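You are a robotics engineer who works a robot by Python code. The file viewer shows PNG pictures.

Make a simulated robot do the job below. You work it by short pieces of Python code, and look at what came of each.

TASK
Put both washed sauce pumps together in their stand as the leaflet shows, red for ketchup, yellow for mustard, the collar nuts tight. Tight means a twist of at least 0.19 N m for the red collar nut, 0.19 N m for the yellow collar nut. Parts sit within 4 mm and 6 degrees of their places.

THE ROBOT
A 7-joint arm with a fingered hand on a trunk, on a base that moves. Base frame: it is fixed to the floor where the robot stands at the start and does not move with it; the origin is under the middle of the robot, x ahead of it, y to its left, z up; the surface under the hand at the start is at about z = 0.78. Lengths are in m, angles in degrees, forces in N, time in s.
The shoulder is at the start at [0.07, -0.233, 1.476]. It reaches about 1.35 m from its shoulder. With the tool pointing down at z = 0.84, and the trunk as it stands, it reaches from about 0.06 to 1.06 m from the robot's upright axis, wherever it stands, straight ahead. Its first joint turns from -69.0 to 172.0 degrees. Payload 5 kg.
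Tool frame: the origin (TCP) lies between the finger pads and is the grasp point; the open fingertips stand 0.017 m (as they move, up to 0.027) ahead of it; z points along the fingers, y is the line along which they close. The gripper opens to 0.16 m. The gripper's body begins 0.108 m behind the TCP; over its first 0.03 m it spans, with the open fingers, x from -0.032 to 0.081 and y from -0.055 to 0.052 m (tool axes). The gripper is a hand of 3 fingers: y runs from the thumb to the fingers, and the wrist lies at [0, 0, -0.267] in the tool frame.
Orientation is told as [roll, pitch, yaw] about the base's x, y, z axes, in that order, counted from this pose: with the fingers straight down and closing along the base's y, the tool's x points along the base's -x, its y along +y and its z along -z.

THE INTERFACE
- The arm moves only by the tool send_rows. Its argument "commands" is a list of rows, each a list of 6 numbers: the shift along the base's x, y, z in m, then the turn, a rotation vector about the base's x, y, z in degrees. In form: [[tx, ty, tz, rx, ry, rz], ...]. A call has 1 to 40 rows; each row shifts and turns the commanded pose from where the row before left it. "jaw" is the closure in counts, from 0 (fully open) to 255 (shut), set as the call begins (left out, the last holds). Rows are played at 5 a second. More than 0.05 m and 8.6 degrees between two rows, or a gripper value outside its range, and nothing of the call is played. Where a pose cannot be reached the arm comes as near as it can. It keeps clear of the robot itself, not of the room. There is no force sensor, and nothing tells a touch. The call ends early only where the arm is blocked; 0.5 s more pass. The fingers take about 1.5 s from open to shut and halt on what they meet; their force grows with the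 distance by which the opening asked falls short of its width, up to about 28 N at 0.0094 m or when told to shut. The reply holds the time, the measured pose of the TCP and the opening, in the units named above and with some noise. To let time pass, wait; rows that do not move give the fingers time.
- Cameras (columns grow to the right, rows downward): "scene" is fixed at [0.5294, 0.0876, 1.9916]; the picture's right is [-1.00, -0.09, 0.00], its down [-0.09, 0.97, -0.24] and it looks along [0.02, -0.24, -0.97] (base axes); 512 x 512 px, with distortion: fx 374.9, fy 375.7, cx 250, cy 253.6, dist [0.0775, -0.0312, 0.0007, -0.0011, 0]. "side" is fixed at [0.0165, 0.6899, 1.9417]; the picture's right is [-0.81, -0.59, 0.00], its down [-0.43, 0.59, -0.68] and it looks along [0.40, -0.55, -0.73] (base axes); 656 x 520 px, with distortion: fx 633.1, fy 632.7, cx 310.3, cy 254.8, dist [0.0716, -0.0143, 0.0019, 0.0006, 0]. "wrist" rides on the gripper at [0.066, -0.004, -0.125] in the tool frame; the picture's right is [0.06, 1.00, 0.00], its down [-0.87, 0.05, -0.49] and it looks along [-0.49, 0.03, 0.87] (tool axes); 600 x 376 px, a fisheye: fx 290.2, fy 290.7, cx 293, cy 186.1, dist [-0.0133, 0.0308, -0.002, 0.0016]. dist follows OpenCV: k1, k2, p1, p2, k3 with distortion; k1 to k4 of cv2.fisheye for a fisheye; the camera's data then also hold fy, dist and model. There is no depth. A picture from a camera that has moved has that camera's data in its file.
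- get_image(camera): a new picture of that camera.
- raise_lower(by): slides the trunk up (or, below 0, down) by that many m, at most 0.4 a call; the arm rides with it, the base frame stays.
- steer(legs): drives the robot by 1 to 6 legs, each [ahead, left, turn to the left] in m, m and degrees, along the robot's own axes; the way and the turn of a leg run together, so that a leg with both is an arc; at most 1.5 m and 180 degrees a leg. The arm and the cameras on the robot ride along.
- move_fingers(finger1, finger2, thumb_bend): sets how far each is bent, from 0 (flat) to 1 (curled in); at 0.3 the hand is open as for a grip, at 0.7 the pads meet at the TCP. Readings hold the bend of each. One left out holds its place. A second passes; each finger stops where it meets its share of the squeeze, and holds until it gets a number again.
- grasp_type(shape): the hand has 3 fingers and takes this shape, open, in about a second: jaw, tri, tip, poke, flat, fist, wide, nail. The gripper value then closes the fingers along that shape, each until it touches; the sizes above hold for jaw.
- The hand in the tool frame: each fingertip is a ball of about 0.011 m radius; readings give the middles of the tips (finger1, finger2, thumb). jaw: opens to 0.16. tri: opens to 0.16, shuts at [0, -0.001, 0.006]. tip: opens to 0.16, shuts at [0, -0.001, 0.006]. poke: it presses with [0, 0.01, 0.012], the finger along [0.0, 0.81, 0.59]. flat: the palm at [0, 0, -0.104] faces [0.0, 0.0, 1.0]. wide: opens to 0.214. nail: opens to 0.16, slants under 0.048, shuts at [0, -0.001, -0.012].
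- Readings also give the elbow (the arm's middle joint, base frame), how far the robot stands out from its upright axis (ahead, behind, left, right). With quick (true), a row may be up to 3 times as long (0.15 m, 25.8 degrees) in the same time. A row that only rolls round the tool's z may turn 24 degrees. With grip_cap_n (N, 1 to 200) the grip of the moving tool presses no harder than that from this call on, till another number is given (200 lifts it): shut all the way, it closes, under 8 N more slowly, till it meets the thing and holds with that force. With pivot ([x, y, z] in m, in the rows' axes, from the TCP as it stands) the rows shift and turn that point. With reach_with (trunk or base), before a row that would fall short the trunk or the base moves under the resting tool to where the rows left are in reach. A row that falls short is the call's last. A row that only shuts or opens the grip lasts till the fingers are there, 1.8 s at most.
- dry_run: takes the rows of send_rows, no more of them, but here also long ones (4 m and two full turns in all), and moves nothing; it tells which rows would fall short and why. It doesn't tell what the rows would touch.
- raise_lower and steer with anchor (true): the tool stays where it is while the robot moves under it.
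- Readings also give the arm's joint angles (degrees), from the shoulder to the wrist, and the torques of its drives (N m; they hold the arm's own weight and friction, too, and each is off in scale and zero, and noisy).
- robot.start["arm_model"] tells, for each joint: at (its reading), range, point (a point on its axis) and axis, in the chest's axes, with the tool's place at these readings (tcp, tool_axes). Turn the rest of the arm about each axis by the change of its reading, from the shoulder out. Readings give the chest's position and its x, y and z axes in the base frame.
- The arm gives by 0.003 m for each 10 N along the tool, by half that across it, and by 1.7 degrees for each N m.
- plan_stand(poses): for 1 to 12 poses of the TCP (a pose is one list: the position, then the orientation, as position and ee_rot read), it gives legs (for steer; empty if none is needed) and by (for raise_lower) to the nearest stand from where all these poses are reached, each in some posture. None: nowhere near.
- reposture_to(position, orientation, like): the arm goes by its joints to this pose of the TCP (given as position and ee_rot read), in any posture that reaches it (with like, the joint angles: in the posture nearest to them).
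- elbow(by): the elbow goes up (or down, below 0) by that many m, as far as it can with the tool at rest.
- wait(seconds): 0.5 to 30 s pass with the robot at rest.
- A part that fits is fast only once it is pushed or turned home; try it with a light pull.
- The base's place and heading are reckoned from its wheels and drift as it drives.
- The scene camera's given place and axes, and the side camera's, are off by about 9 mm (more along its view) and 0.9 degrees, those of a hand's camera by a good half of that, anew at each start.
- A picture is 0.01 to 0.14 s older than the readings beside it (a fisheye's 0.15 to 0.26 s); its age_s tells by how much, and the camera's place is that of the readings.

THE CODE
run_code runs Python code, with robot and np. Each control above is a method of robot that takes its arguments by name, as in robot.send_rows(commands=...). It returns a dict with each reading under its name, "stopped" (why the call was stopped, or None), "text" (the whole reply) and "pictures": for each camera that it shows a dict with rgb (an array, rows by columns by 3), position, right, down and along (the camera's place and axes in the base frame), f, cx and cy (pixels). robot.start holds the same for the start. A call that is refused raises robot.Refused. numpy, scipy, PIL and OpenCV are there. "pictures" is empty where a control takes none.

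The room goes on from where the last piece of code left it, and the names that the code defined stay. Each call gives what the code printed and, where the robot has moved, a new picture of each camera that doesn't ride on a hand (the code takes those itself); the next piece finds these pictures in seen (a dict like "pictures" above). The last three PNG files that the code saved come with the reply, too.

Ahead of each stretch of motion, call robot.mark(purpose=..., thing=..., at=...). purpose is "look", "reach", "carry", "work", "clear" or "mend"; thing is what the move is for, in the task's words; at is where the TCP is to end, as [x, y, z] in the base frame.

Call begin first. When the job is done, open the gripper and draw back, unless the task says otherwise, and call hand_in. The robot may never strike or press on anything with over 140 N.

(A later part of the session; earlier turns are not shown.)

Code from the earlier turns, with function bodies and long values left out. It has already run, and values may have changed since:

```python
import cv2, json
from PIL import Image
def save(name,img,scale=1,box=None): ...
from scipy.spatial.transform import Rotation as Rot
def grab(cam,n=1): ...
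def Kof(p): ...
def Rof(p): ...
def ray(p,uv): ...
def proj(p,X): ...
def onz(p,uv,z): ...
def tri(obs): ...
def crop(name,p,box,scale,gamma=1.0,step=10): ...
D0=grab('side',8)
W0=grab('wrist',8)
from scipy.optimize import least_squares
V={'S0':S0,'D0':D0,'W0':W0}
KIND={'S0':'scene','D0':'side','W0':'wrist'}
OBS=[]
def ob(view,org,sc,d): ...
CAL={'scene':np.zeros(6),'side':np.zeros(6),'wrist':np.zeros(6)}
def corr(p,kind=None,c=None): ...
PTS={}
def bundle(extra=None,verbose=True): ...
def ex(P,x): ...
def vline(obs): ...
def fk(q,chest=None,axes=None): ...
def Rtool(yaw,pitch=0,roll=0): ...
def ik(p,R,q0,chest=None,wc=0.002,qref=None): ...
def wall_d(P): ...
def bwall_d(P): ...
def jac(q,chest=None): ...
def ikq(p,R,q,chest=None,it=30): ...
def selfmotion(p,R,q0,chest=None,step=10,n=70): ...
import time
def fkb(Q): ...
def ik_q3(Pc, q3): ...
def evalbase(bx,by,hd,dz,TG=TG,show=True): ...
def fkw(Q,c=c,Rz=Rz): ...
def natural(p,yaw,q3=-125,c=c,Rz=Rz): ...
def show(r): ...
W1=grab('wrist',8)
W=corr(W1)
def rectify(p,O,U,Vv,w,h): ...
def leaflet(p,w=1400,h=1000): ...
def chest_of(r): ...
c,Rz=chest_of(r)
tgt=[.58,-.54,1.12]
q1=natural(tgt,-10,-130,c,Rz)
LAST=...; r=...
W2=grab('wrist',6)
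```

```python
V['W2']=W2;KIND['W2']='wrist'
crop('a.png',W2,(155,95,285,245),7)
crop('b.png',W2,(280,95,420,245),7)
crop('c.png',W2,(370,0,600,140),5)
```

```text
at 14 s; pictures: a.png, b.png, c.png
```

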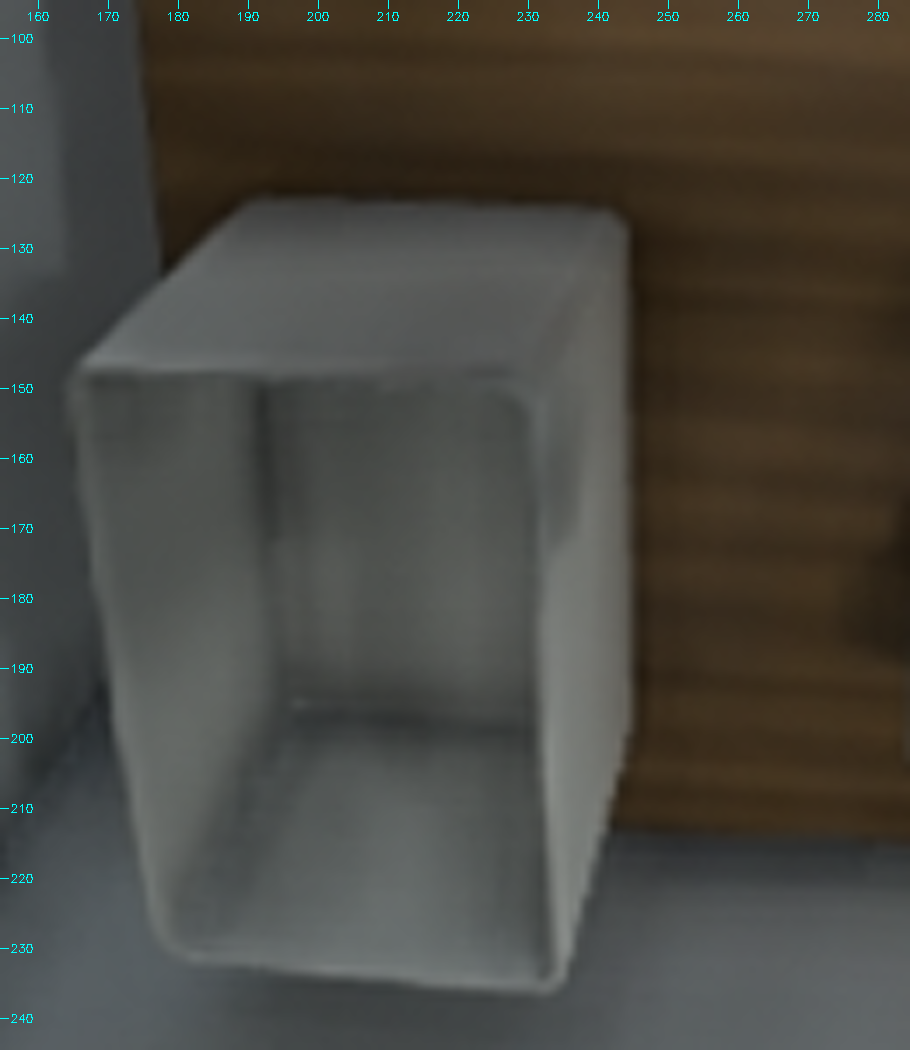

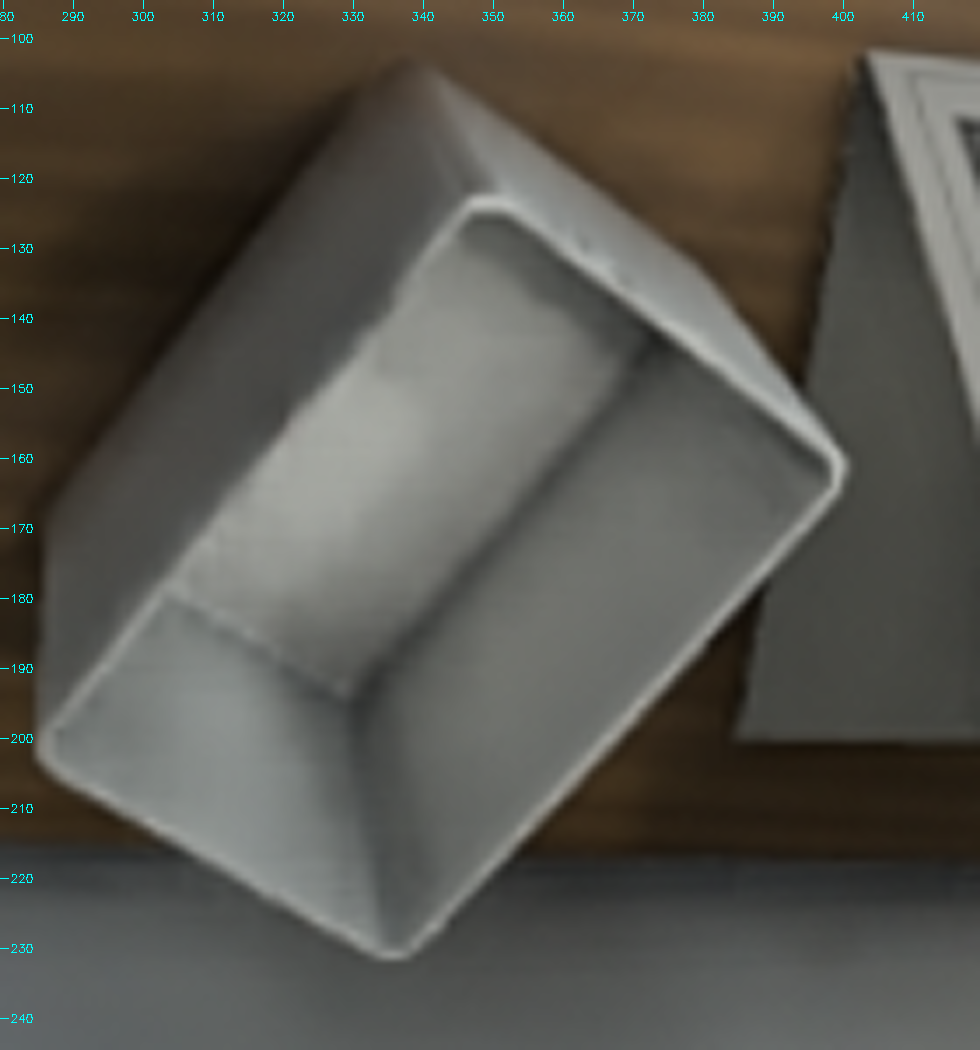

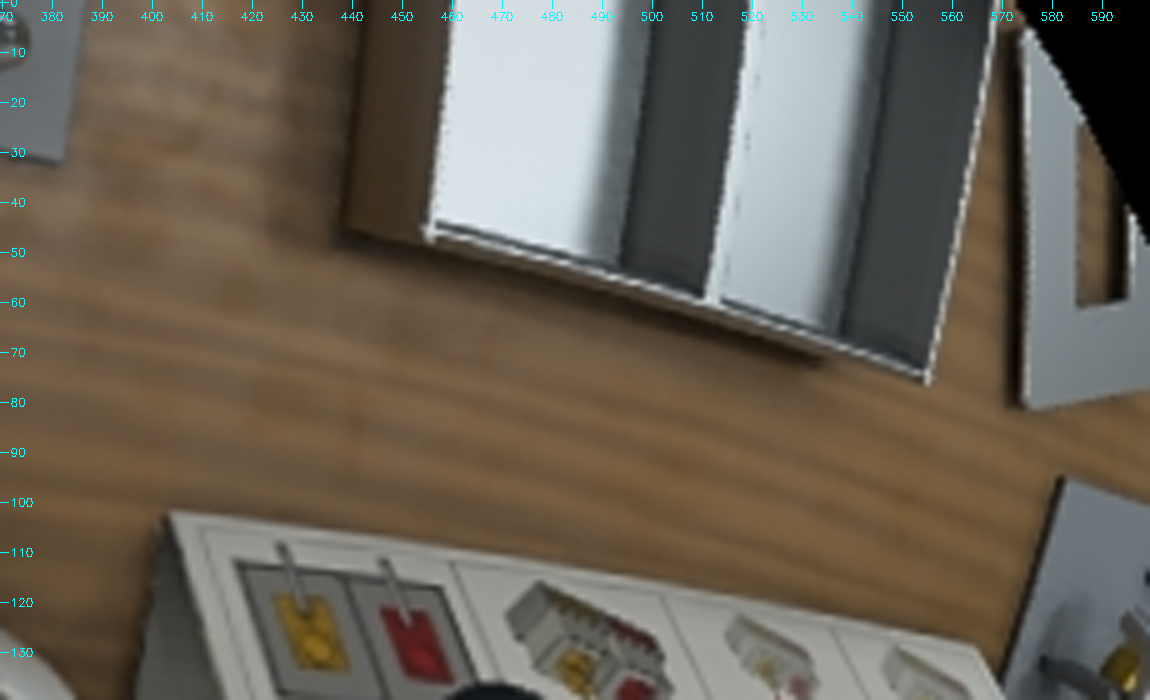

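```python
ob('W2',(155,95),7,dict(T2c=(74,372),T2d=(533,385),T2a=(561,989),T2b=(165,953)))
ob('W2',(280,95),7,dict(T1c=(485,196),T1d=(848,468),T1a=(393,961),T1b=(37,752),lf_BR=(866,50)))
ob('W2',(370,0),5,dict(st_BR=(426,240),st_BL=(929,384),rt_BL=(63,161),lf_BL=(977,648),yt_FR=(1066,477),L1a=(1078,309),L1d=(1130,298)))
ob('W2',(0,0),2,dict(rt_BR=(441,32)))
VC={}   # per-view correction in the world frame, about the camera centre
def cam(v):
    p=corr(V[v]) if isinstance(v,str) else corr(v)
    if isinstance(v,str) and v in VC: p=vcorr(p,VC[v])
    return p
def vcorr(p,d):
    q=dict(p);q['position']=p['position']+d[:3];R2=Rot.from_rotvec(d[3:]).as_matrix()@Rof(p);q['right'],q['down'],q['along']=R2.T;return q
from scipy.sparse import lil_matrix
def bundle(extra=None,verbose=True,sig=0.4):
    cnt={}
    for v,n,uv in OBS: cnt[n]=cnt.get(n,0)+1
    names=sorted(n for n in cnt if cnt[n]>1)
    X0=np.array([PTS[n] if n in PTS else tri([(cam(v),uv) for v,m,uv in OBS if m==n])[0] for n in names])
    ks=['scene','side','wrist']; idx={n:i for i,n in enumerate(names)}
    byv={}
    for v,n,uv in OBS:
        if n in idx: byv.setdefault(v,[]).append((idx[n],uv))
    wv=[v for v in byv if KIND[v]=='wrist'];o=18+6*len(wv)
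    pri=np.concatenate([[.004,.004,.0005,.002,.002,.006] if v=='W0' else [.0004]*3+[.0015]*3 for v in wv])
    def f(x):
        r=[];X=x[o:].reshape(-1,3)
        for v,l in byv.items():
            p=corr(V[v],c=x[6*ks.index(KIND[v]):][:6])
            if v in wv: p=vcorr(p,x[18+6*wv.index(v):][:6])
            r.append((proj(p,X[[i for i,_ in l]])-np.array([u for _,u in l])).ravel()/sig)
        r.append(x[:12]/np.tile([.007,.007,.01,.01,.01,.01],2)); r.append(x[12:18]/np.array([.003,.003,.005,.006,.006,.006])); r.append(x[18:o]/pri)
        if extra: r.append(extra({n:X[i] for n,i in idx.items()},x))
        return np.concatenate(r)
    s=least_squares(f,np.r_[np.concatenate([CAL[k] for k in ks]),np.concatenate([VC.get(v,np.zeros(6)) for v in wv]),X0.ravel()],loss='soft_l1',x_scale=0.001,max_nfev=25)
    for i,k in enumerate(ks): CAL[k]=s.x[6*i:6*i+6]
    for i,v in enumerate(wv): VC[v]=s.x[18+6*i:][:6]
    for n,i in idx.items(): PTS[n]=s.x[o:].reshape(-1,3)[i]
    cov=np.sqrt(np.diag(np.linalg.pinv(s.jac.T@s.jac)))
    if verbose:
        print('rms',np.sqrt(np.mean(s.fun**2)))
        for k in ks: print(k,np.round(CAL[k][:3]*1000,1),np.round(np.degrees(CAL[k][3:]),2))
        print(' wrist sd',(cov[12:15]*1000).round(1),np.degrees(cov[15:18]).round(2))
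        for v in wv: print(v,np.round(VC[v][:3]*1000,1),np.round(np.degrees(VC[v][3:]),2))
        for v,n,uv in OBS:
            if n in idx:
                e=proj(cam(v),PTS[n])[0]-uv
                if np.hypot(*e)>0.9: print('  big',v,n,e.round(1))
def ex(P,x):
    r=[]
    for g in (['rt_BL','rt_FL','rt_BR','rt_FR','yt_BL','yt_FL','yt_FR','yt_BR'],['st_FL','st_FR','st_BR','st_BL'],['T1a','T1b','T1c','T1d','T2a','T2b','T2c','T2d']):
        z=np.array([P[n][2] for n in g]); r+=list((z-z.mean())/0.0007)
    r.append((P['rt_BL'][2]-0.783)/0.006)
    return np.array(r)
bundle(ex)
for n,x in PTS.items():
    if n[0] in 'Tsr': print(n,x)
def overlay(name,p,box,scale,curves,gamma=1.0,step=10):
    im=crop(None,p,box,scale,gamma,step);x0,y0=max(box[0],0),max(box[1],0)
    cols=[(0,255,0),(255,0,255),(0,200,255),(255,255,0),(255,128,0)]
    for i,C in enumerate(curves):
        uv=(proj(p,C)-[x0,y0]+.5)*scale
        for u in uv:
            if np.all(np.abs(u)<1e4): cv2.circle(im,(int(u[0]*16),int(u[1]*16)),16,cols[i%5],-1,cv2.LINE_AA,4)
    if name: Image.fromarray(im).save(name)
    return im
def rect(c,yaw,L,Wd,n=14):
    a=np.radians(yaw);u=np.array([np.cos(a),np.sin(a),0]);v=np.array([-np.sin(a),np.cos(a),0]);t=np.linspace(-.5,.5,n)[:,None];c=np.array(c,float)
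    return np.r_[c+u*L*t+v*Wd/2,c+u*L*t-v*Wd/2,c+v*Wd*t+u*L/2,c+v*Wd*t-u*L/2]
def circ(c,r,n=24):
    a=np.linspace(0,2*np.pi,n,endpoint=False);return np.array(c,float)+r*np.c_[np.cos(a),np.sin(a),0*a]
def rectfit(ns):
    P=np.array([PTS[n] for n in ns]);c=P.mean(0);u=(P[0]+P[1]-P[2]-P[3])/2;v=(P[0]+P[3]-P[1]-P[2])/2
    return c,np.degrees(np.arctan2(u[1],u[0])),np.degrees(np.arctan2(v[1],v[0]))-90,np.linalg.norm(u),np.linalg.norm(v)
for ns in (['T1a','T1b','T1c','T1d'],['T2a','T2b','T2c','T2d'],['st_BL','st_BR','st_FR','st_FL'],['L1d','L1a','L1b','L1c'],['L2d','L2a','L2b','L2c']): print(ns[0],rectfit(ns))
```

```text
rms 0.5723582248891073
scene [5.8 2.9 6.9] [-0.39 -0.38 -0.37]
side [1.9 3.2 3.3] [-0.68 -0.32 -0.45]
wrist [-0.4  3.4  3.8] [-0.17  0.03 -0.68]
 wrist sd [2.7 4.4 4.9] [0.19 0.15 0.22]
W0 [ 1.3  5.5 -0.1] [0.01 0.06 0.02]
W1 [0.1 0.2 0.1] [ 0.1  -0.04  0.02]
W2 [-0.  -0.3 -0.1] [-0.24  0.   -0.  ]
  big S0 T2b [-0.9 -0.3]
T1a [ 0.803  -0.4981  0.8918]
T1b [ 0.741  -0.5708  0.8922]
T1c [ 0.6301 -0.4776  0.8921]
T1d [ 0.6909 -0.404   0.8917]
T2a [ 0.797  -0.6567  0.8921]
T2b [ 0.7808 -0.7516  0.8921]
T2c [ 0.6375 -0.7273  0.8916]
T2d [ 0.6531 -0.6325  0.8919]
r_bar [ 0.3886 -0.5754  0.9213]
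r_knob [ 0.4105 -0.4688  0.8185]
r_nut [ 0.4611 -0.5403  0.8088]
r_out [ 0.3978 -0.5305  0.9067]
r_pis [ 0.3328 -0.5749  0.8828]
rt_BL [ 0.5185 -0.4003  0.7889]
rt_BR [ 0.4704 -0.6424  0.7887]
rt_FL [ 0.3359 -0.3639  0.7887]
st_BL [ 0.5679 -0.0736  0.8378]
st_BR [ 0.5365 -0.3018  0.8377]
st_FL [ 0.4046 -0.0518  0.8381]
st_FR [ 0.3732 -0.28    0.838 ]
rt_FR [ 0.2878 -0.6052  0.7888]
T1a (array([ 0.7163, -0.4876,  0.8919]), np.float64(-40.01588222817937), np.float64(-39.99207210635299), np.float64(0.14559957415119), np.float64(0.09549424157503035))
T2a (array([ 0.7171, -0.692 ,  0.8919]), np.float64(-9.576570744511963), np.float64(-9.509290769009013), np.float64(0.145600645906893), np.float64(0.09616793681737895))
st_BL (array([ 0.4705, -0.1768,  0.8379]), np.float64(-7.620639121203534), np.float64(-7.832250032708643), np.float64(0.16474717664967206), np.float64(0.23036162107252278))
L1d (array([0.492 , 0.079 , 0.7954]), np.float64(11.438734460857008), np.float64(12.513619014727212), np.float64(0.0759102532445879), np.float64(0.037914084234045166))
L2d (array([0.4935, 0.2738, 0.7957]), np.float64(-4.847325779985258), np.float64(-4.638415458977477), np.float64(0.07575331320964204), np.float64(0.03761123289153855))
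at 14 s; pictures: none, as the robot has not moved
```

```python
def pose_of(r): 
    e=r['ee_rot']; return np.array(r['position']),Rtool(e[2],e[1],e[0])
MOUNTS=[]
def add_mount(r,p):
    P,R=pose_of(r);MOUNTS.append((R.T@(p['position']-P),R.T@Rof(p)))
add_mount(robot.start,W0);add_mount(LAST,W2)
for a,b in MOUNTS: print(a,b.T)
def mount():
    return np.mean([a for a,b in MOUNTS],0),Rot.from_matrix([b for a,b in MOUNTS]).mean().as_matrix()
def toolcam(p,c=None):
    t,R=mount();q=dict(p);q['position']=t;q['right'],q['down'],q['along']=R.T;return corr(q,'wrist',c)
def sphere_sil(p,c,r,n=30):
    d=np.array(c)-p['position'];L=np.linalg.norm(d);d/=L;a=np.cross(d,[0.3,0.2,1]);a/=np.linalg.norm(a);b=np.cross(d,a);t=np.linspace(0,2*np.pi,n,endpoint=False)[:,None]
    return p['position']+d*(L-r*r/L)+(a*np.cos(t)+b*np.sin(t))*r*np.sqrt(1-r*r/L/L)
tips=np.array(LAST['fingertips'])
T=toolcam(W1,np.zeros(6));T2=toolcam(W1)
cs=[np.concatenate([sphere_sil(t,c,.011) for c in tips]) for t in (T,)]
def ov2(name,box,sc):
    im=overlay(None,T,box,sc,cs,gamma=.55)
    for c in tips:
        for u in (proj(T2,sphere_sil(T2,c,.011))-box[:2]+.5)*sc: cv2.circle(im,(int(u[0]),int(u[1])),2,(255,0,255),-1)
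    Image.fromarray(im).save(name)
ov2('a.png',(50,120,170,240),8);ov2('b.png',(425,120,545,250),8)
```

```text
[ 0.0678 -0.0057 -0.1239] [[ 0.0585  0.9983  0.0004]
 [-0.8701  0.0512 -0.4903]
 [-0.4894  0.0284  0.8716]]
[ 0.0681 -0.0039 -0.1225] [[ 0.0621  0.9981 -0.0019]
 [-0.8683  0.0531 -0.4932]
 [-0.4921  0.0323  0.8699]]
at 14 s; pictures: a.png, b.png
```

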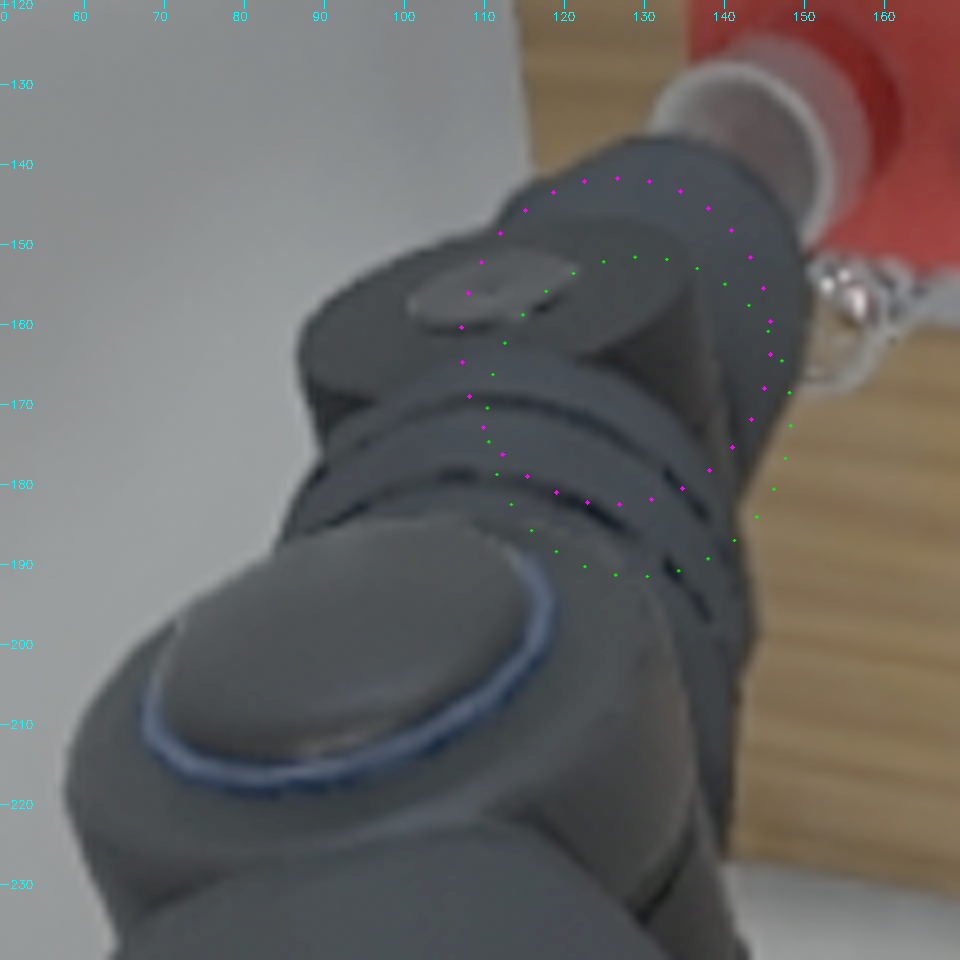

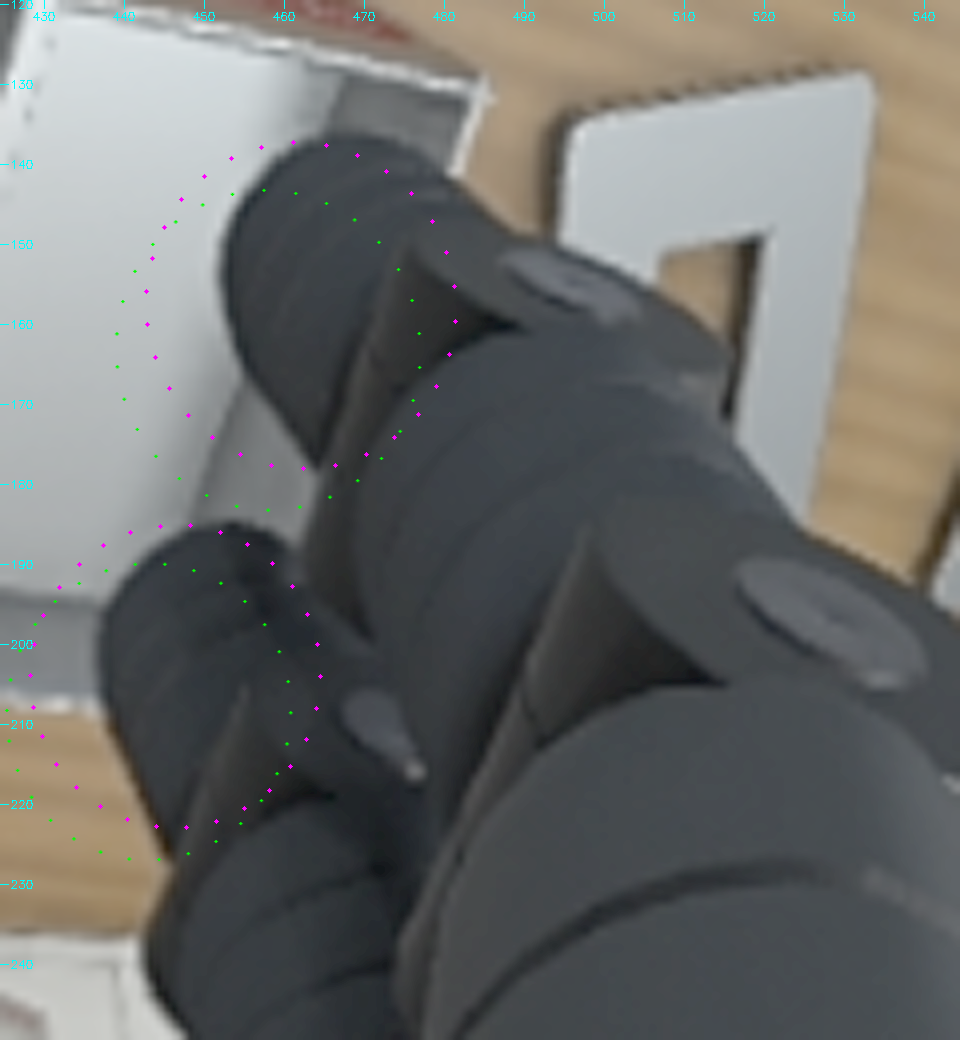

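```python
for i in range(4):
    r=robot.wait(seconds=0.5);p=robot.get_image(camera='wrist')['pictures']['wrist'];add_mount(r,p)
    print(r['position'],r['ee_rot'],r['joint angles'],r['joint torques'],p['position'],p['along'],MOUNTS[-1][0],r['fingertips'])
LAST=r
```

```text
[0.5805, -0.5401, 1.1198] [0.0, 0.0, -9.9] [119.8, 74.6, -127.1, 93.7, -81.1, 6.6, 21.7] [29.78, -21.49, 17.64, -4.24, -0.14, 0.13, -0.14] [ 0.5125 -0.5323  1.2422] [ 0.4913 -0.0528 -0.8694] [ 0.0683 -0.004  -0.1224] [[0.0148, 0.0896, 0.0064], [-0.0148, 0.0896, 0.0062], [-0.0004, -0.091, 0.0048]]
[0.5803, -0.5401, 1.1199] [0.0, 0.0, -9.9] [119.8, 74.6, -127.1, 93.7, -81.1, 6.6, 21.7] [28.86, -21.5, 17.71, -4.56, -0.13, 0.18, -0.3] [ 0.5123 -0.5322  1.2422] [ 0.4914 -0.0527 -0.8693] [ 0.0683 -0.0039 -0.1223] [[0.0148, 0.0896, 0.0064], [-0.0148, 0.0896, 0.0062], [-0.0004, -0.091, 0.0048]]
[0.5803, -0.5401, 1.1199] [0.0, 0.0, -9.9] [119.8, 74.6, -127.1, 93.7, -81.1, 6.6, 21.7] [29.66, -21.95, 17.58, -4.68, -0.09, 0.06, -0.4] [ 0.5123 -0.5322  1.2423] [ 0.4914 -0.0528 -0.8693] [ 0.0683 -0.0039 -0.1224] [[0.0148, 0.0896, 0.0064], [-0.0148, 0.0896, 0.0062], [-0.0004, -0.091, 0.0048]]
[0.5803, -0.5401, 1.1199] [0.0, 0.0, -9.9] [119.8, 74.6, -127.1, 93.7, -81.1, 6.6, 21.7] [29.41, -22.34, 17.7, -4.7, -0.01, 0.06, -0.33] [ 0.5123 -0.5322  1.2423] [ 0.4914 -0.0528 -0.8693] [ 0.0683 -0.0039 -0.1224] [[0.0148, 0.0896, 0.0064], [-0.0148, 0.0896, 0.0062], [-0.0004, -0.091, 0.0048]]
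at 16 s; pictures: scene, side
```

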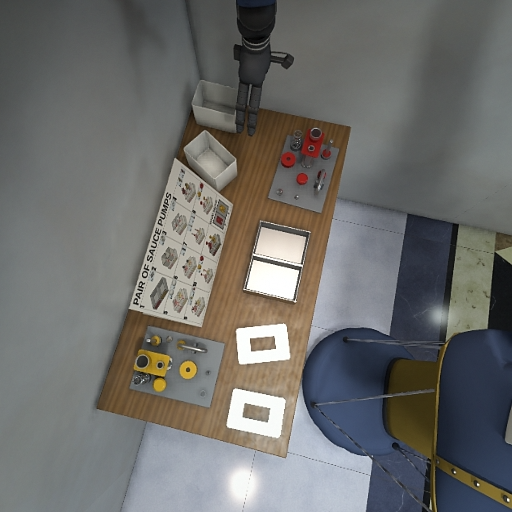

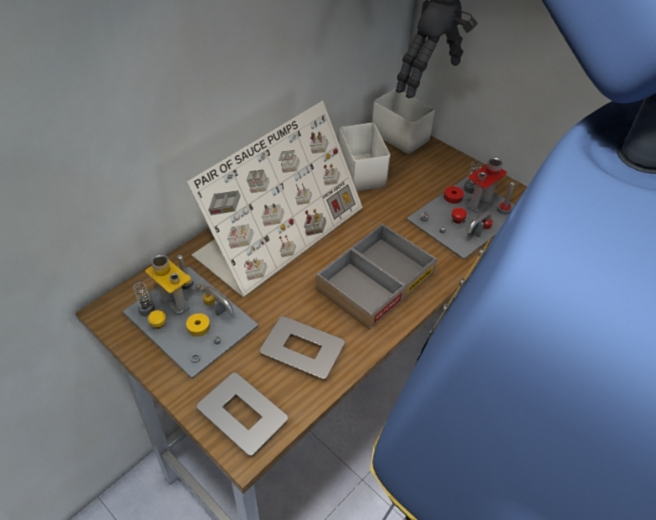

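```python
TM=np.array([0.066,-0.004,-0.125]);RM=mount()[1]
def mount(): return TM,RM
def hand(p):
    R=Rof(p)@RM.T; return p['position']-R@TM,R
def c2u(org,sc,pts): return np.array(org)+np.array(pts,float)/sc-.5
SIL=[(np.array([-0.0004,-0.091,0.0048]),c2u((50,120),8,[(600,148),(655,136),(720,153),(770,192),(803,250),(812,300)])),
     (np.array([0.0148,0.0896,0.0064]),c2u((425,120),8,[(222,270),(228,225),(262,175),(310,143),(360,133),(420,150)])),
     (np.array([-0.0148,0.0896,0.0062]),c2u((425,120),8,[(99,655),(108,605),(145,557),(195,528),(235,522),(280,540)]))]
def silres(c,rad):
    T=toolcam(W1,c);r=[]
    for ctr,uv in SIL:
        d=ray(T,uv);v=ctr-T['position'];r+=list(np.linalg.norm(np.cross(d,v),axis=1)-rad)
    return np.array(r)
for fixr in (None,0.011):
    s=least_squares(lambda x:np.r_[silres(np.r_[x[:3],CAL['wrist'][3:]+x[4:]],x[3] if fixr is None else fixr)/.0002,x[4:]/.003],[0,0,0,.011,0,0,0])
    print(s.x*1000,np.sqrt(np.mean(s.fun**2)),toolcam(W1,np.r_[s.x[:3],CAL['wrist'][3:]+s.x[4:]])['position'])
```

```text
[-5.2368  2.8096  6.1093 10.5214  3.4487 -1.2859 -9.2363] 1.4101159346648395 [ 0.0602 -0.0089 -0.1211]
[ -5.2917   2.2227   6.6894 209.4507   3.2491  -1.0003  -8.9723] 1.484462924243591 [ 0.0605 -0.009  -0.1203]
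at 16 s; pictures: none, as the robot has not moved
```

```python
def ex2(P,x): return np.r_[ex(P,x),silres(x[12:18],0.011)/0.0012]
bundle(ex2)
for ns in (['T1a','T1b','T1c','T1d'],['T2a','T2b','T2c','T2d'],['st_BL','st_BR','st_FR','st_FL'],['L1d','L1a','L1b','L1c'],['L2d','L2a','L2b','L2c']): print(ns[0],rectfit(ns))
print(toolcam(W1)['position'],PTS['rt_BL'],PTS['lf_BR'])
# check with the hand as the fixed cameras see it
S2=grab('scene',6);D2=grab('side',6)
Ph,Rh=hand(W2);print(Ph)
tw=Ph+tips@Rh.T
overlay('a.png',cam(S2),(215,85,285,145),12,[np.concatenate([sphere_sil(cam(S2),c,.011) for c in tw])],gamma=.7)
overlay('b.png',cam(D2),(385,30,480,110),10,[np.concatenate([sphere_sil(cam(D2),c,.011) for c in tw])],gamma=.7);
```

```text
rms 0.5785573293672581
scene [ 7.8  0.2 12.3] [-0.32 -0.38 -0.51]
side [7.3 3.1 9.5] [-0.68 -0.35 -0.59]
wrist [-5.8  1.6  6.6] [-0.16  0.05 -0.85]
 wrist sd [0.7 0.6 1. ] [0.18 0.14 0.19]
W0 [ 0.9  5.6 -0.1] [ 0.04  0.07 -0.  ]
W1 [-0.   0.2  0.1] [ 0.1  -0.02  0.  ]
W2 [ 0.  -0.2 -0.1] [-0.17 -0.02 -0.01]
T1a (array([ 0.7154, -0.4924,  0.8889]), np.float64(-39.87119273913019), np.float64(-39.84638714319754), np.float64(0.14550450147823726), np.float64(0.09543466154463955))
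T2a (array([ 0.7168, -0.6966,  0.8889]), np.float64(-9.440012352988699), np.float64(-9.370449309487341), np.float64(0.14549065723996685), np.float64(0.09609899837316767))
st_BL (array([ 0.4692, -0.1824,  0.8348]), np.float64(-7.458418367861434), np.float64(-7.683466826994888), np.float64(0.16451491345909727), np.float64(0.2302001807940588))
L1d (array([0.4899, 0.0733, 0.7924]), np.float64(11.612092082894453), np.float64(12.634736174031147), np.float64(0.07575573921485014), np.float64(0.037869027793638564))
L2d (array([0.491 , 0.2678, 0.7925]), np.float64(-4.713443583726165), np.float64(-4.510521143494941), np.float64(0.0756424913541748), np.float64(0.03756350139994059))
[ 0.061  -0.0095 -0.12  ] [ 0.5176 -0.4057  0.7859] [ 0.6321 -0.3716  0.7853]
[ 0.5782 -0.5396  1.1174]
at 16 s; pictures: a.png, b.png
```

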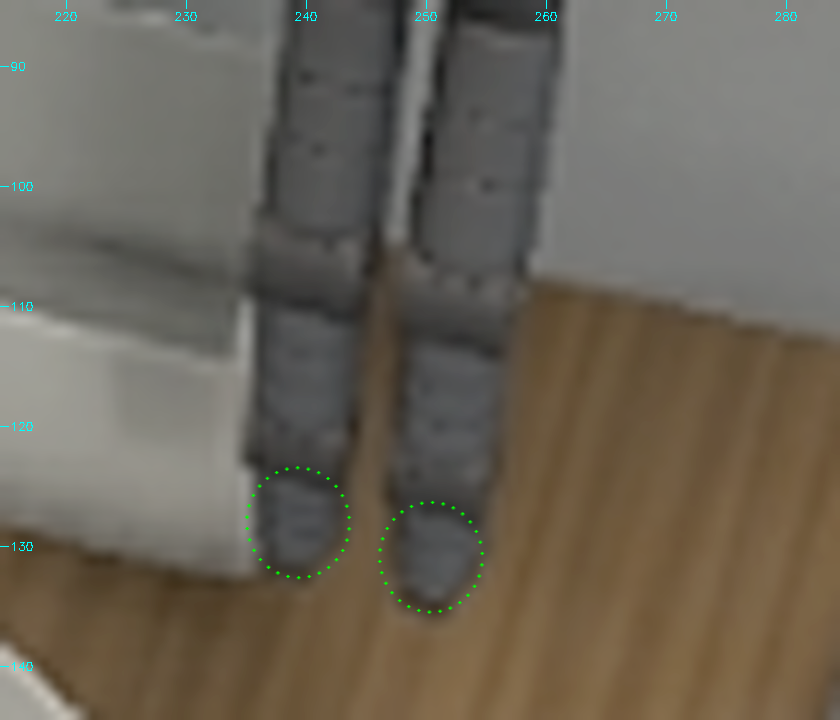

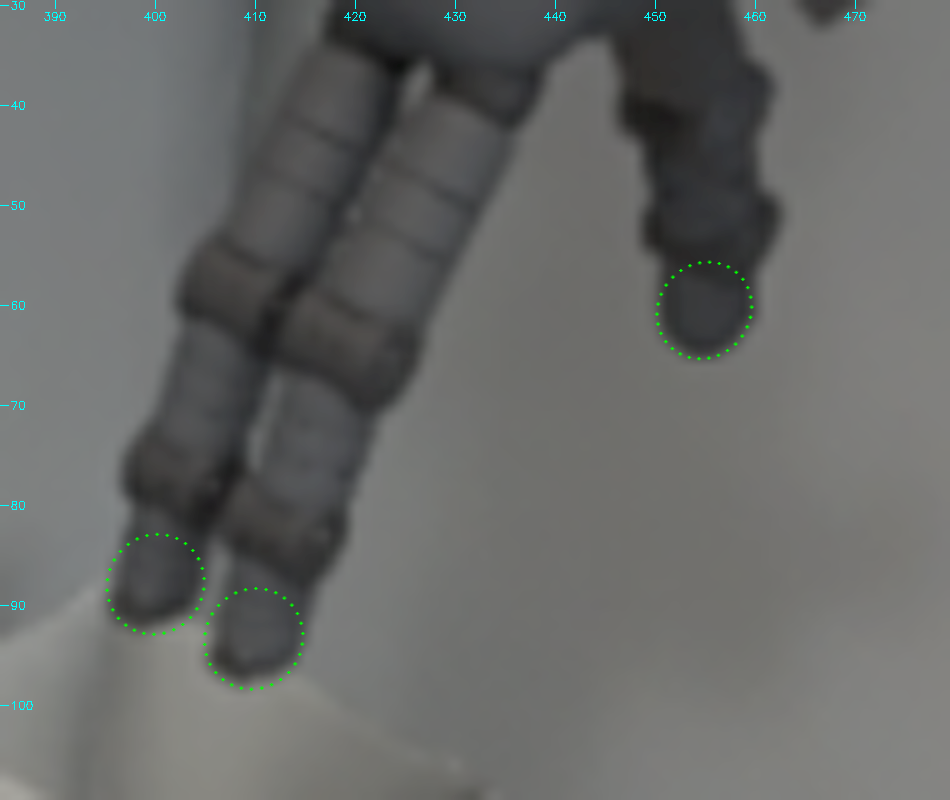

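```python
from scipy.spatial.transform import Slerp
CMD=[np.array([.58,-.54,1.12]),Rtool(-10)]
OFF=hand(W2)[0]-CMD[0]      # camera-derived TCP minus commanded TCP
LOG=[]
def jawc(w): return int(round(np.clip(255*(1-w/0.16),0,255)))
def asR(o): return Rtool(o) if np.isscalar(o) else (Rtool(*o) if np.ndim(o)==1 else o)
def mkrows(wps,v=0.22,w=40.,acc=0.45,blend=0.05,start=None):
    # wps: (pos in commanded frame, yaw or R [,speed])
    st=CMD if start is None else start
    Ps=[st[0]]+[np.array(x[0],float) for x in wps];Rs=[st[1]]+[asR(x[1]) for x in wps];vs=[x[2] if len(x)>2 else v for x in wps]
    n=len(wps);sl=Slerp(np.arange(n+1),Rot.from_matrix(Rs));Ps=np.array(Ps)
    u=np.linspace(0,n,n*200+1);P=np.c_[[np.interp(u,np.arange(n+1),Ps[:,k]) for k in range(3)]].T
    L=np.linalg.norm(np.diff(Ps,axis=0),axis=1)
    for i in range(1,n):
        if min(L[i-1],L[i])<1e-5: continue
        b=min(blend,0.45*L[i-1],0.45*L[i]);ua=i-b/L[i-1];ub=i+b/L[i];m=(u>=ua)&(u<=ub)
        t=np.where(u[m]<i,0.5*(u[m]-ua)/(i-ua),0.5+0.5*(u[m]-i)/(ub-i))[:,None]
        A=Ps[i]+(Ps[i-1]-Ps[i])*b/L[i-1];B=Ps[i]+(Ps[i+1]-Ps[i])*b/L[i]
        P[m]=(1-t)**2*A+2*t*(1-t)*Ps[i]+t*t*B
    RR=sl(u);dth=np.degrees((RR[1:]*RR[:-1].inv()).magnitude());dp=np.linalg.norm(np.diff(P,axis=0),axis=1)
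    ds=np.maximum(np.maximum(dp,dth*0.002),1e-9)
    vm=np.array(vs)[np.minimum(u[:-1].astype(int),n-1)]
    vm=ds/np.maximum(np.maximum(dp/vm,dth/w),1e-9)
    vv=np.minimum(np.r_[0,vm],np.r_[vm,0])
    for i in range(len(ds)): vv[i+1]=min(vv[i+1],np.sqrt(vv[i]**2+2*acc*ds[i]))
    for i in range(len(ds)-1,-1,-1): vv[i]=min(vv[i],np.sqrt(vv[i+1]**2+2*acc*ds[i]))
    T=np.r_[0,np.cumsum(ds/np.maximum((vv[1:]+vv[:-1])/2,1e-6))];N=max(1,int(np.ceil(T[-1]/0.2)))
    uu=np.interp(np.linspace(0,T[-1],N+1),T,u);Pq=np.c_[[np.interp(uu,u,P[:,k]) for k in range(3)]].T;Rq=sl(np.clip(uu,0,n))
    return np.c_[np.diff(Pq,axis=0),np.degrees((Rq[1:]*Rq[:-1].inv()).as_rotvec())]
def apply_rows(rows):
    for x in rows:
        CMD[0]=CMD[0]+x[:3];CMD[1]=Rot.from_rotvec(np.radians(x[3:])).as_matrix()@CMD[1]
def yaw_of(R): return np.degrees(np.arctan2(-R[0,1],R[1,1]))
def status(r,n=1):
    global LAST,WP,HP,HR
    LAST=r;WP=grab('wrist',n);HP,HR=hand(WP);e=Rot.from_matrix(HR@np.diag([-1,1,-1.])).as_euler('xyz',degrees=True)
    LOG.append(dict(cmd=CMD[0].copy(),cmdR=CMD[1].copy(),rep=np.array(r['position']),rot=r['ee_rot'],hp=HP,hr=HR,q=r['joint angles'],tq=r['joint torques']))
    print('t',r['t'],'hand',HP,e.round(2),'| hand-cmd',((HP-CMD[0])*1000).round(1),'rep-cmd',((r['position']-CMD[0])*1000).round(1),r['ee_rot'],'grip',r['grip_width'])
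    print('   q',r['joint angles'],'tq',r['joint torques'],'elbow wall %.3f'%wall_d(np.array(r['elbow'])),'STOP '+str(r['stopped']) if r['stopped'] else '')
    return r
def send(rows,n=1,**kw):
    rows=np.array(rows,float).reshape(-1,6)
    for i in range(0,len(rows),40):
        part=rows[i:i+40];r=robot.send_rows(commands=[[float(a) for a in x] for x in part],**kw);apply_rows(part)
        extra=[l for l in r['text'].split('\n') if l.split(':')[0] not in ('t','position','ee_rot','grip_width','shape','bend','fingertips','joint angles','joint torques','elbow','trunk travel left (down, up)','robot x, y, heading','stands out','chest position','chest axes')]
        if extra: print('  >>',extra)
        if r['stopped']: break
    return status(r,n)
def go(wps,n=4,dry=False,v=0.22,w=40.,acc=0.45,blend=0.05,**kw):
    rows=mkrows([(np.array(x[0],float)-OFF,)+tuple(x[1:]) for x in wps],v,w,acc,blend)
    d=robot.dry_run(commands=[[float(a) for a in x] for x in rows[:40]])
    if dry or 'would fall short' in d:
        print(len(rows),'rows',d['text']);return None
    return send(rows,n,**kw)
def setoff():
    global OFF
    OFF=HP-CMD[0]
def keep(name):
    V[name]=WP;KIND[name]='wrist'
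cT2=rectfit(['T2a','T2b','T2c','T2d'])[0]
robot.mark(purpose='reach',thing='far jar',at=[0.717,-0.697,0.876])
go([([cT2[0],cT2[1],0.99],-9.4),([cT2[0],cT2[1],0.945],-9.4)],jaw=jawc(0.13))
keep('W3');print(LAST['fingertips'])
overlay('a.png',cam('W3'),(0,0,600,376),2,[rect(cT2,-9.4,.149,.099)],step=20);
```

```text
>> ["joints allow a turn about the tool's z of: [200.0, -180.0]"]
t 17.9 hand [ 0.7176 -0.6985  0.9479] [ 0.15  0.23 -9.24] | hand-cmd [-1.  -1.5  0.2] rep-cmd [-0.2 -2.4  1.1] [0.2, 0.1, -9.2] grip 0.1288
   q [88.9, 52.5, -122.5, 40.9, -65.9, 23.9, -2.2] tq [44.92, 2.59, 7.92, -10.18, -0.21, 0.11, -0.34] elbow wall 0.314 
[[0.015, 0.075, 0.0053], [-0.0152, 0.0753, 0.0062], [0.0, -0.0772, 0.0051]]
at 18 s; pictures: scene, side, a.png
```

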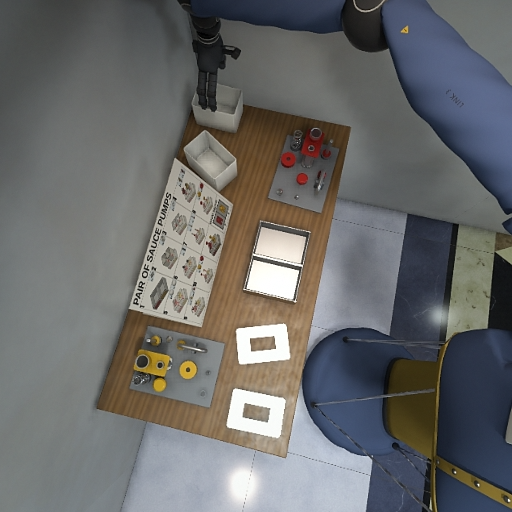

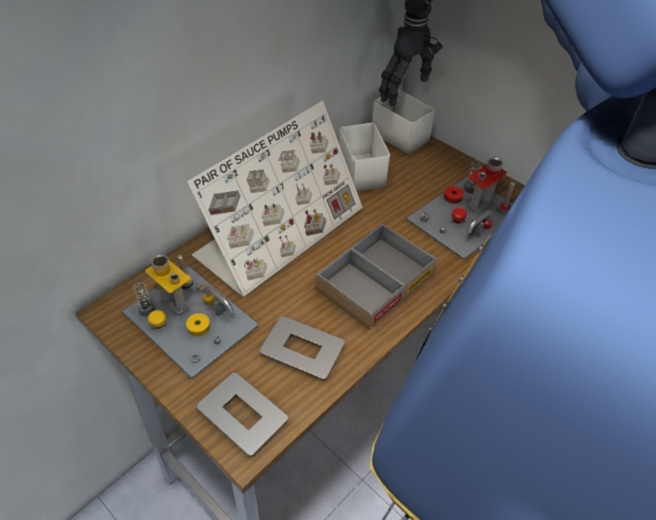

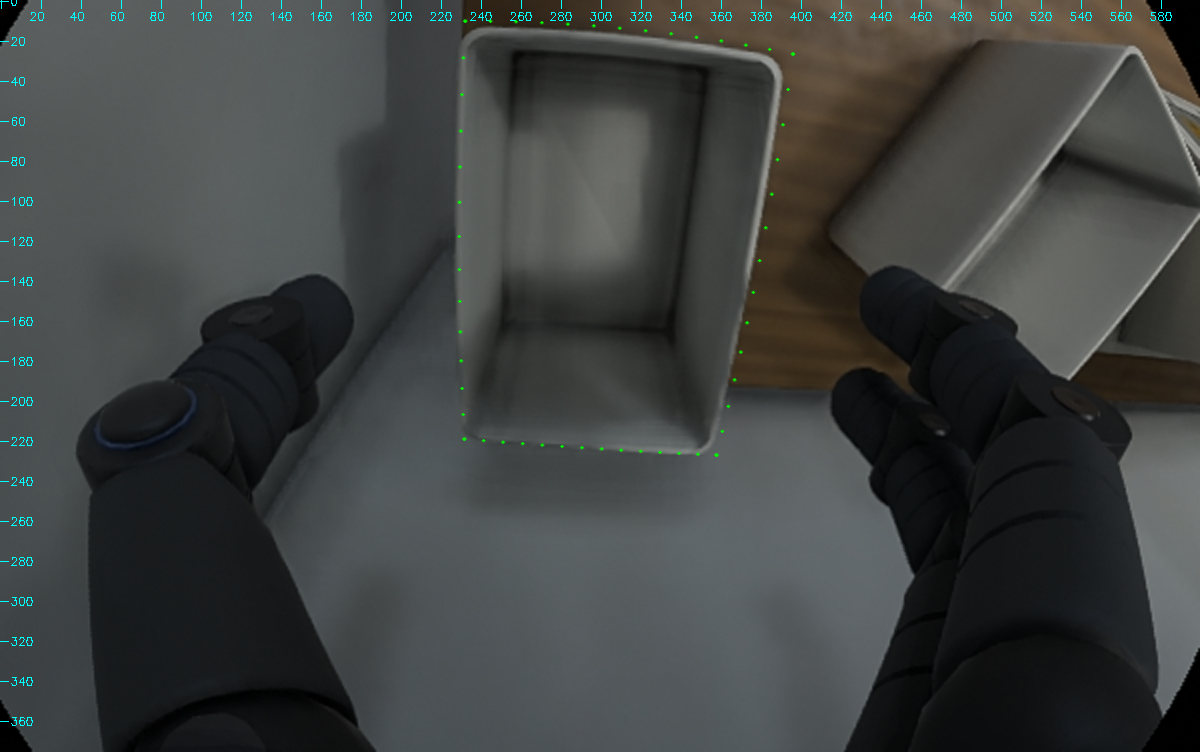

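```python
from scipy.ndimage import map_coordinates, gaussian_filter
def look(n=6):
    global WP,HP,HR
    WP=grab('wrist',n);HP,HR=hand(WP);e=Rot.from_matrix(HR@np.diag([-1,1,-1.])).as_euler('xyz',degrees=True)
    print('hand',HP,e.round(2),'hand-cmd',((HP-CMD[0])*1000).round(1),'age',WP['age_s'])
look();keep('W3')
def edgepts(p,C,T,rng=4,pol=0,chan=None,mode='edge',minmag=3,sm=0.6,half=1):
    # C: 3d points, T: 3d outward offsets (small). returns indices, image points, normals, strength
    img=p['rgb'].astype(np.float32);g=img.mean(2) if chan is None else img@np.array(chan,np.float32)
    g=gaussian_filter(g,sm);uv=proj(p,C);tg=proj(p,C+T[0])-uv;tg/=np.linalg.norm(tg,axis=1,keepdims=True)
    nn=np.c_[tg[:,1],-tg[:,0]];nn*=np.sign(np.sum(nn*(proj(p,C+T[1])-uv),1))[:,None]
    s=np.arange(-rng-1,rng+1.01,.1);out=[]
    for i in range(len(C)):
        if not(2<uv[i,0]<g.shape[1]-3 and 2<uv[i,1]<g.shape[0]-3): continue
        pr=0
        for k in range(-half,half+1):
            q=uv[i]+s[:,None]*nn[i]+k*tg[i];pr=pr+map_coordinates(g,[q[:,1],q[:,0]],order=3,prefilter=False,mode='nearest')
        pr/=2*half+1
        d=(pr[20:]-pr[:-20])/2 if mode=='edge' else pr[10:-10]-(pr[20:]+pr[:-20])/2
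        d=np.abs(d) if pol==0 else d*pol
        j=d.argmax()
        if 0<j<len(d)-1 and d[j]>minmag: out.append((i,*(uv[i]+s[10+j]*nn[i]),*nn[i],d[j]))
    return np.array(out).reshape(-1,6)
def rectE(c,yaw,L,Wd,n=14,inset=0.012,sides='LRBF'):
    a=np.radians(yaw);u=np.array([np.cos(a),np.sin(a),0]);v=np.array([-np.sin(a),np.cos(a),0]);c=np.array(c,float);t=np.linspace(-1,1,n)[:,None];C=[];T=[];N=[]
    for k,(e,f,le,lf) in dict(L=(u,v,L,Wd),R=(u,-v,L,Wd),B=(v,u,Wd,L),F=(v,-u,Wd,L)).items():
        if k in sides: C.append(c+e*t*(le/2-inset)+f*lf/2);T.append(np.tile(e,(n,1)));N.append(np.tile(f,(n,1)))
    return np.concatenate(C),np.array([np.concatenate(T),np.concatenate(N)])*1e-4
def circE(c,r,n=36,a0=0,a1=360):
    a=np.radians(np.linspace(a0,a1,n,endpoint=False));N=np.c_[np.cos(a),np.sin(a),0*a]
    return np.array(c,float)+r*N,np.array([np.c_[-N[:,1],N[:,0],0*a],N])*1e-4
def fitmodel(model,x0,sig,rngs=(6,3,2),verbose=True):
    # model(x) -> list of (cam, C, T, opts)
    x=np.array(x0,float);x0=x.copy();sig=np.array(sig,float)
    for rg in rngs:
        E=[edgepts(p,C,T,rg,**o) for p,C,T,o in model(x)]
        def f(y):
            r=[np.sum((proj(p,C[e[:,0].astype(int)])-e[:,1:3])*e[:,3:5],1)/0.3 for (p,C,T,o),e in zip(model(x0+y*sig),E) if len(e)]
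            return np.concatenate(r+[y])
        s=least_squares(f,(x-x0)/sig,loss='cauchy' if rg<4 else 'soft_l1');x=x0+s.x*sig
    res=s.fun[:-len(x)]*.3
    if verbose: print('fit',x,'n',[len(e) for e in E],'med res %.2f'%np.median(np.abs(res)),'sd',np.sqrt(np.diag(np.linalg.pinv(s.jac.T@s.jac)))*sig)
    global FITE;FITE=E
    return x
c3=cam('W3')
xT2=fitmodel(lambda x:[(c3,*rectE(x[:3],x[3],x[4],x[5]),dict(pol=-1,minmag=1.5))],[*cT2,-9.4,.148,.098],[.005,.005,.0001,2,.005,.005])
overlay('a.png',c3,(210,0,410,240),4,[rect(xT2[:3],*xT2[3:])],gamma=.7);
```

```text
hand [ 0.7176 -0.6985  0.9479] [ 0.15  0.23 -9.24] hand-cmd [-1.  -1.5  0.2] age 0.255
fit [ 0.7177 -0.6982  0.8889 -9.3411  0.1474  0.0979] n [54] med res 0.10 sd [0.0001 0.0001 0.0001 0.079  0.0002 0.0001]
at 18 s; pictures: a.png
```

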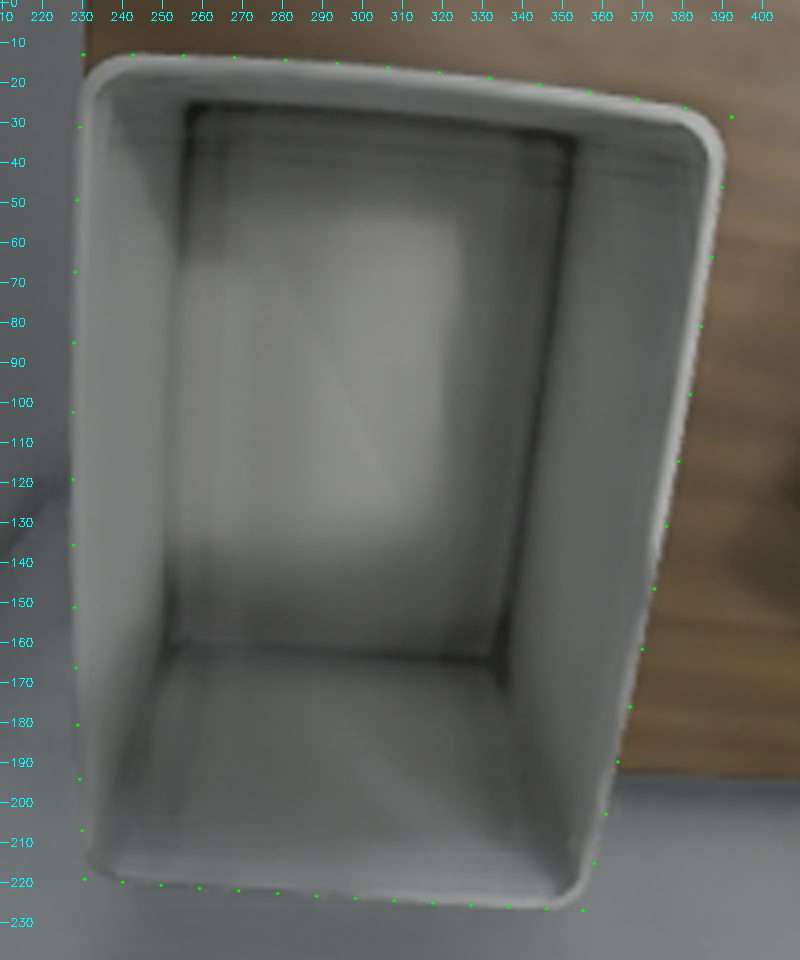

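```python
_status=status
def status(r,n=1):
    time.sleep(0.35); return _status(r,n)
setoff()
go([([0.7177,-0.6975,0.874],-9.5)],v=0.15,jaw=jawc(0.13))
def grip(cap,w=0.0,n=4): return send([[0]*6],n,jaw=jawc(w),grip_cap_n=cap)
grip(18);print(LAST['fingertips'],LAST['bend'])
crop('a.png',WP,(0,0,600,376),2,step=20);
```

```text
>> ["joints allow a turn about the tool's z of: [200.0, -180.0]"]
t 19.3 hand [ 0.7181 -0.6957  0.8708] [ 0.06  0.31 -9.3 ] | hand-cmd [-0.6  0.3 -2.9] rep-cmd [-0.   0.1 -0.4] [0.1, 0.2, -9.2] grip 0.1288
   q [80.8, 48.9, -121.1, 34.3, -61.1, 26.4, -2.0] tq [47.59, 7.58, 6.97, -10.45, -0.11, 0.13, -0.31] elbow wall 0.340 
  >> ["joints allow a turn about the tool's z of: [200.0, -180.0]"]
t 22.1 hand [ 0.7174 -0.6965  0.8718] [ 0.04  0.25 -9.19] | hand-cmd [-1.4 -0.5 -1.9] rep-cmd [-1.   1.8 -0.5] [0.2, 0.2, -9.2] grip 0.0923
   q [81.1, 49.4, -120.8, 35.2, -61.1, 25.8, -1.8] tq [47.5, 7.66, 7.5, -10.17, -0.23, 0.12, -0.44] elbow wall 0.333 
[[0.0152, 0.0555, 0.0063], [-0.0146, 0.0552, 0.0058], [0.0004, -0.0619, 0.0051]] [0.48, 0.48, 0.46]
at 22 s; pictures: scene, side, a.png
```

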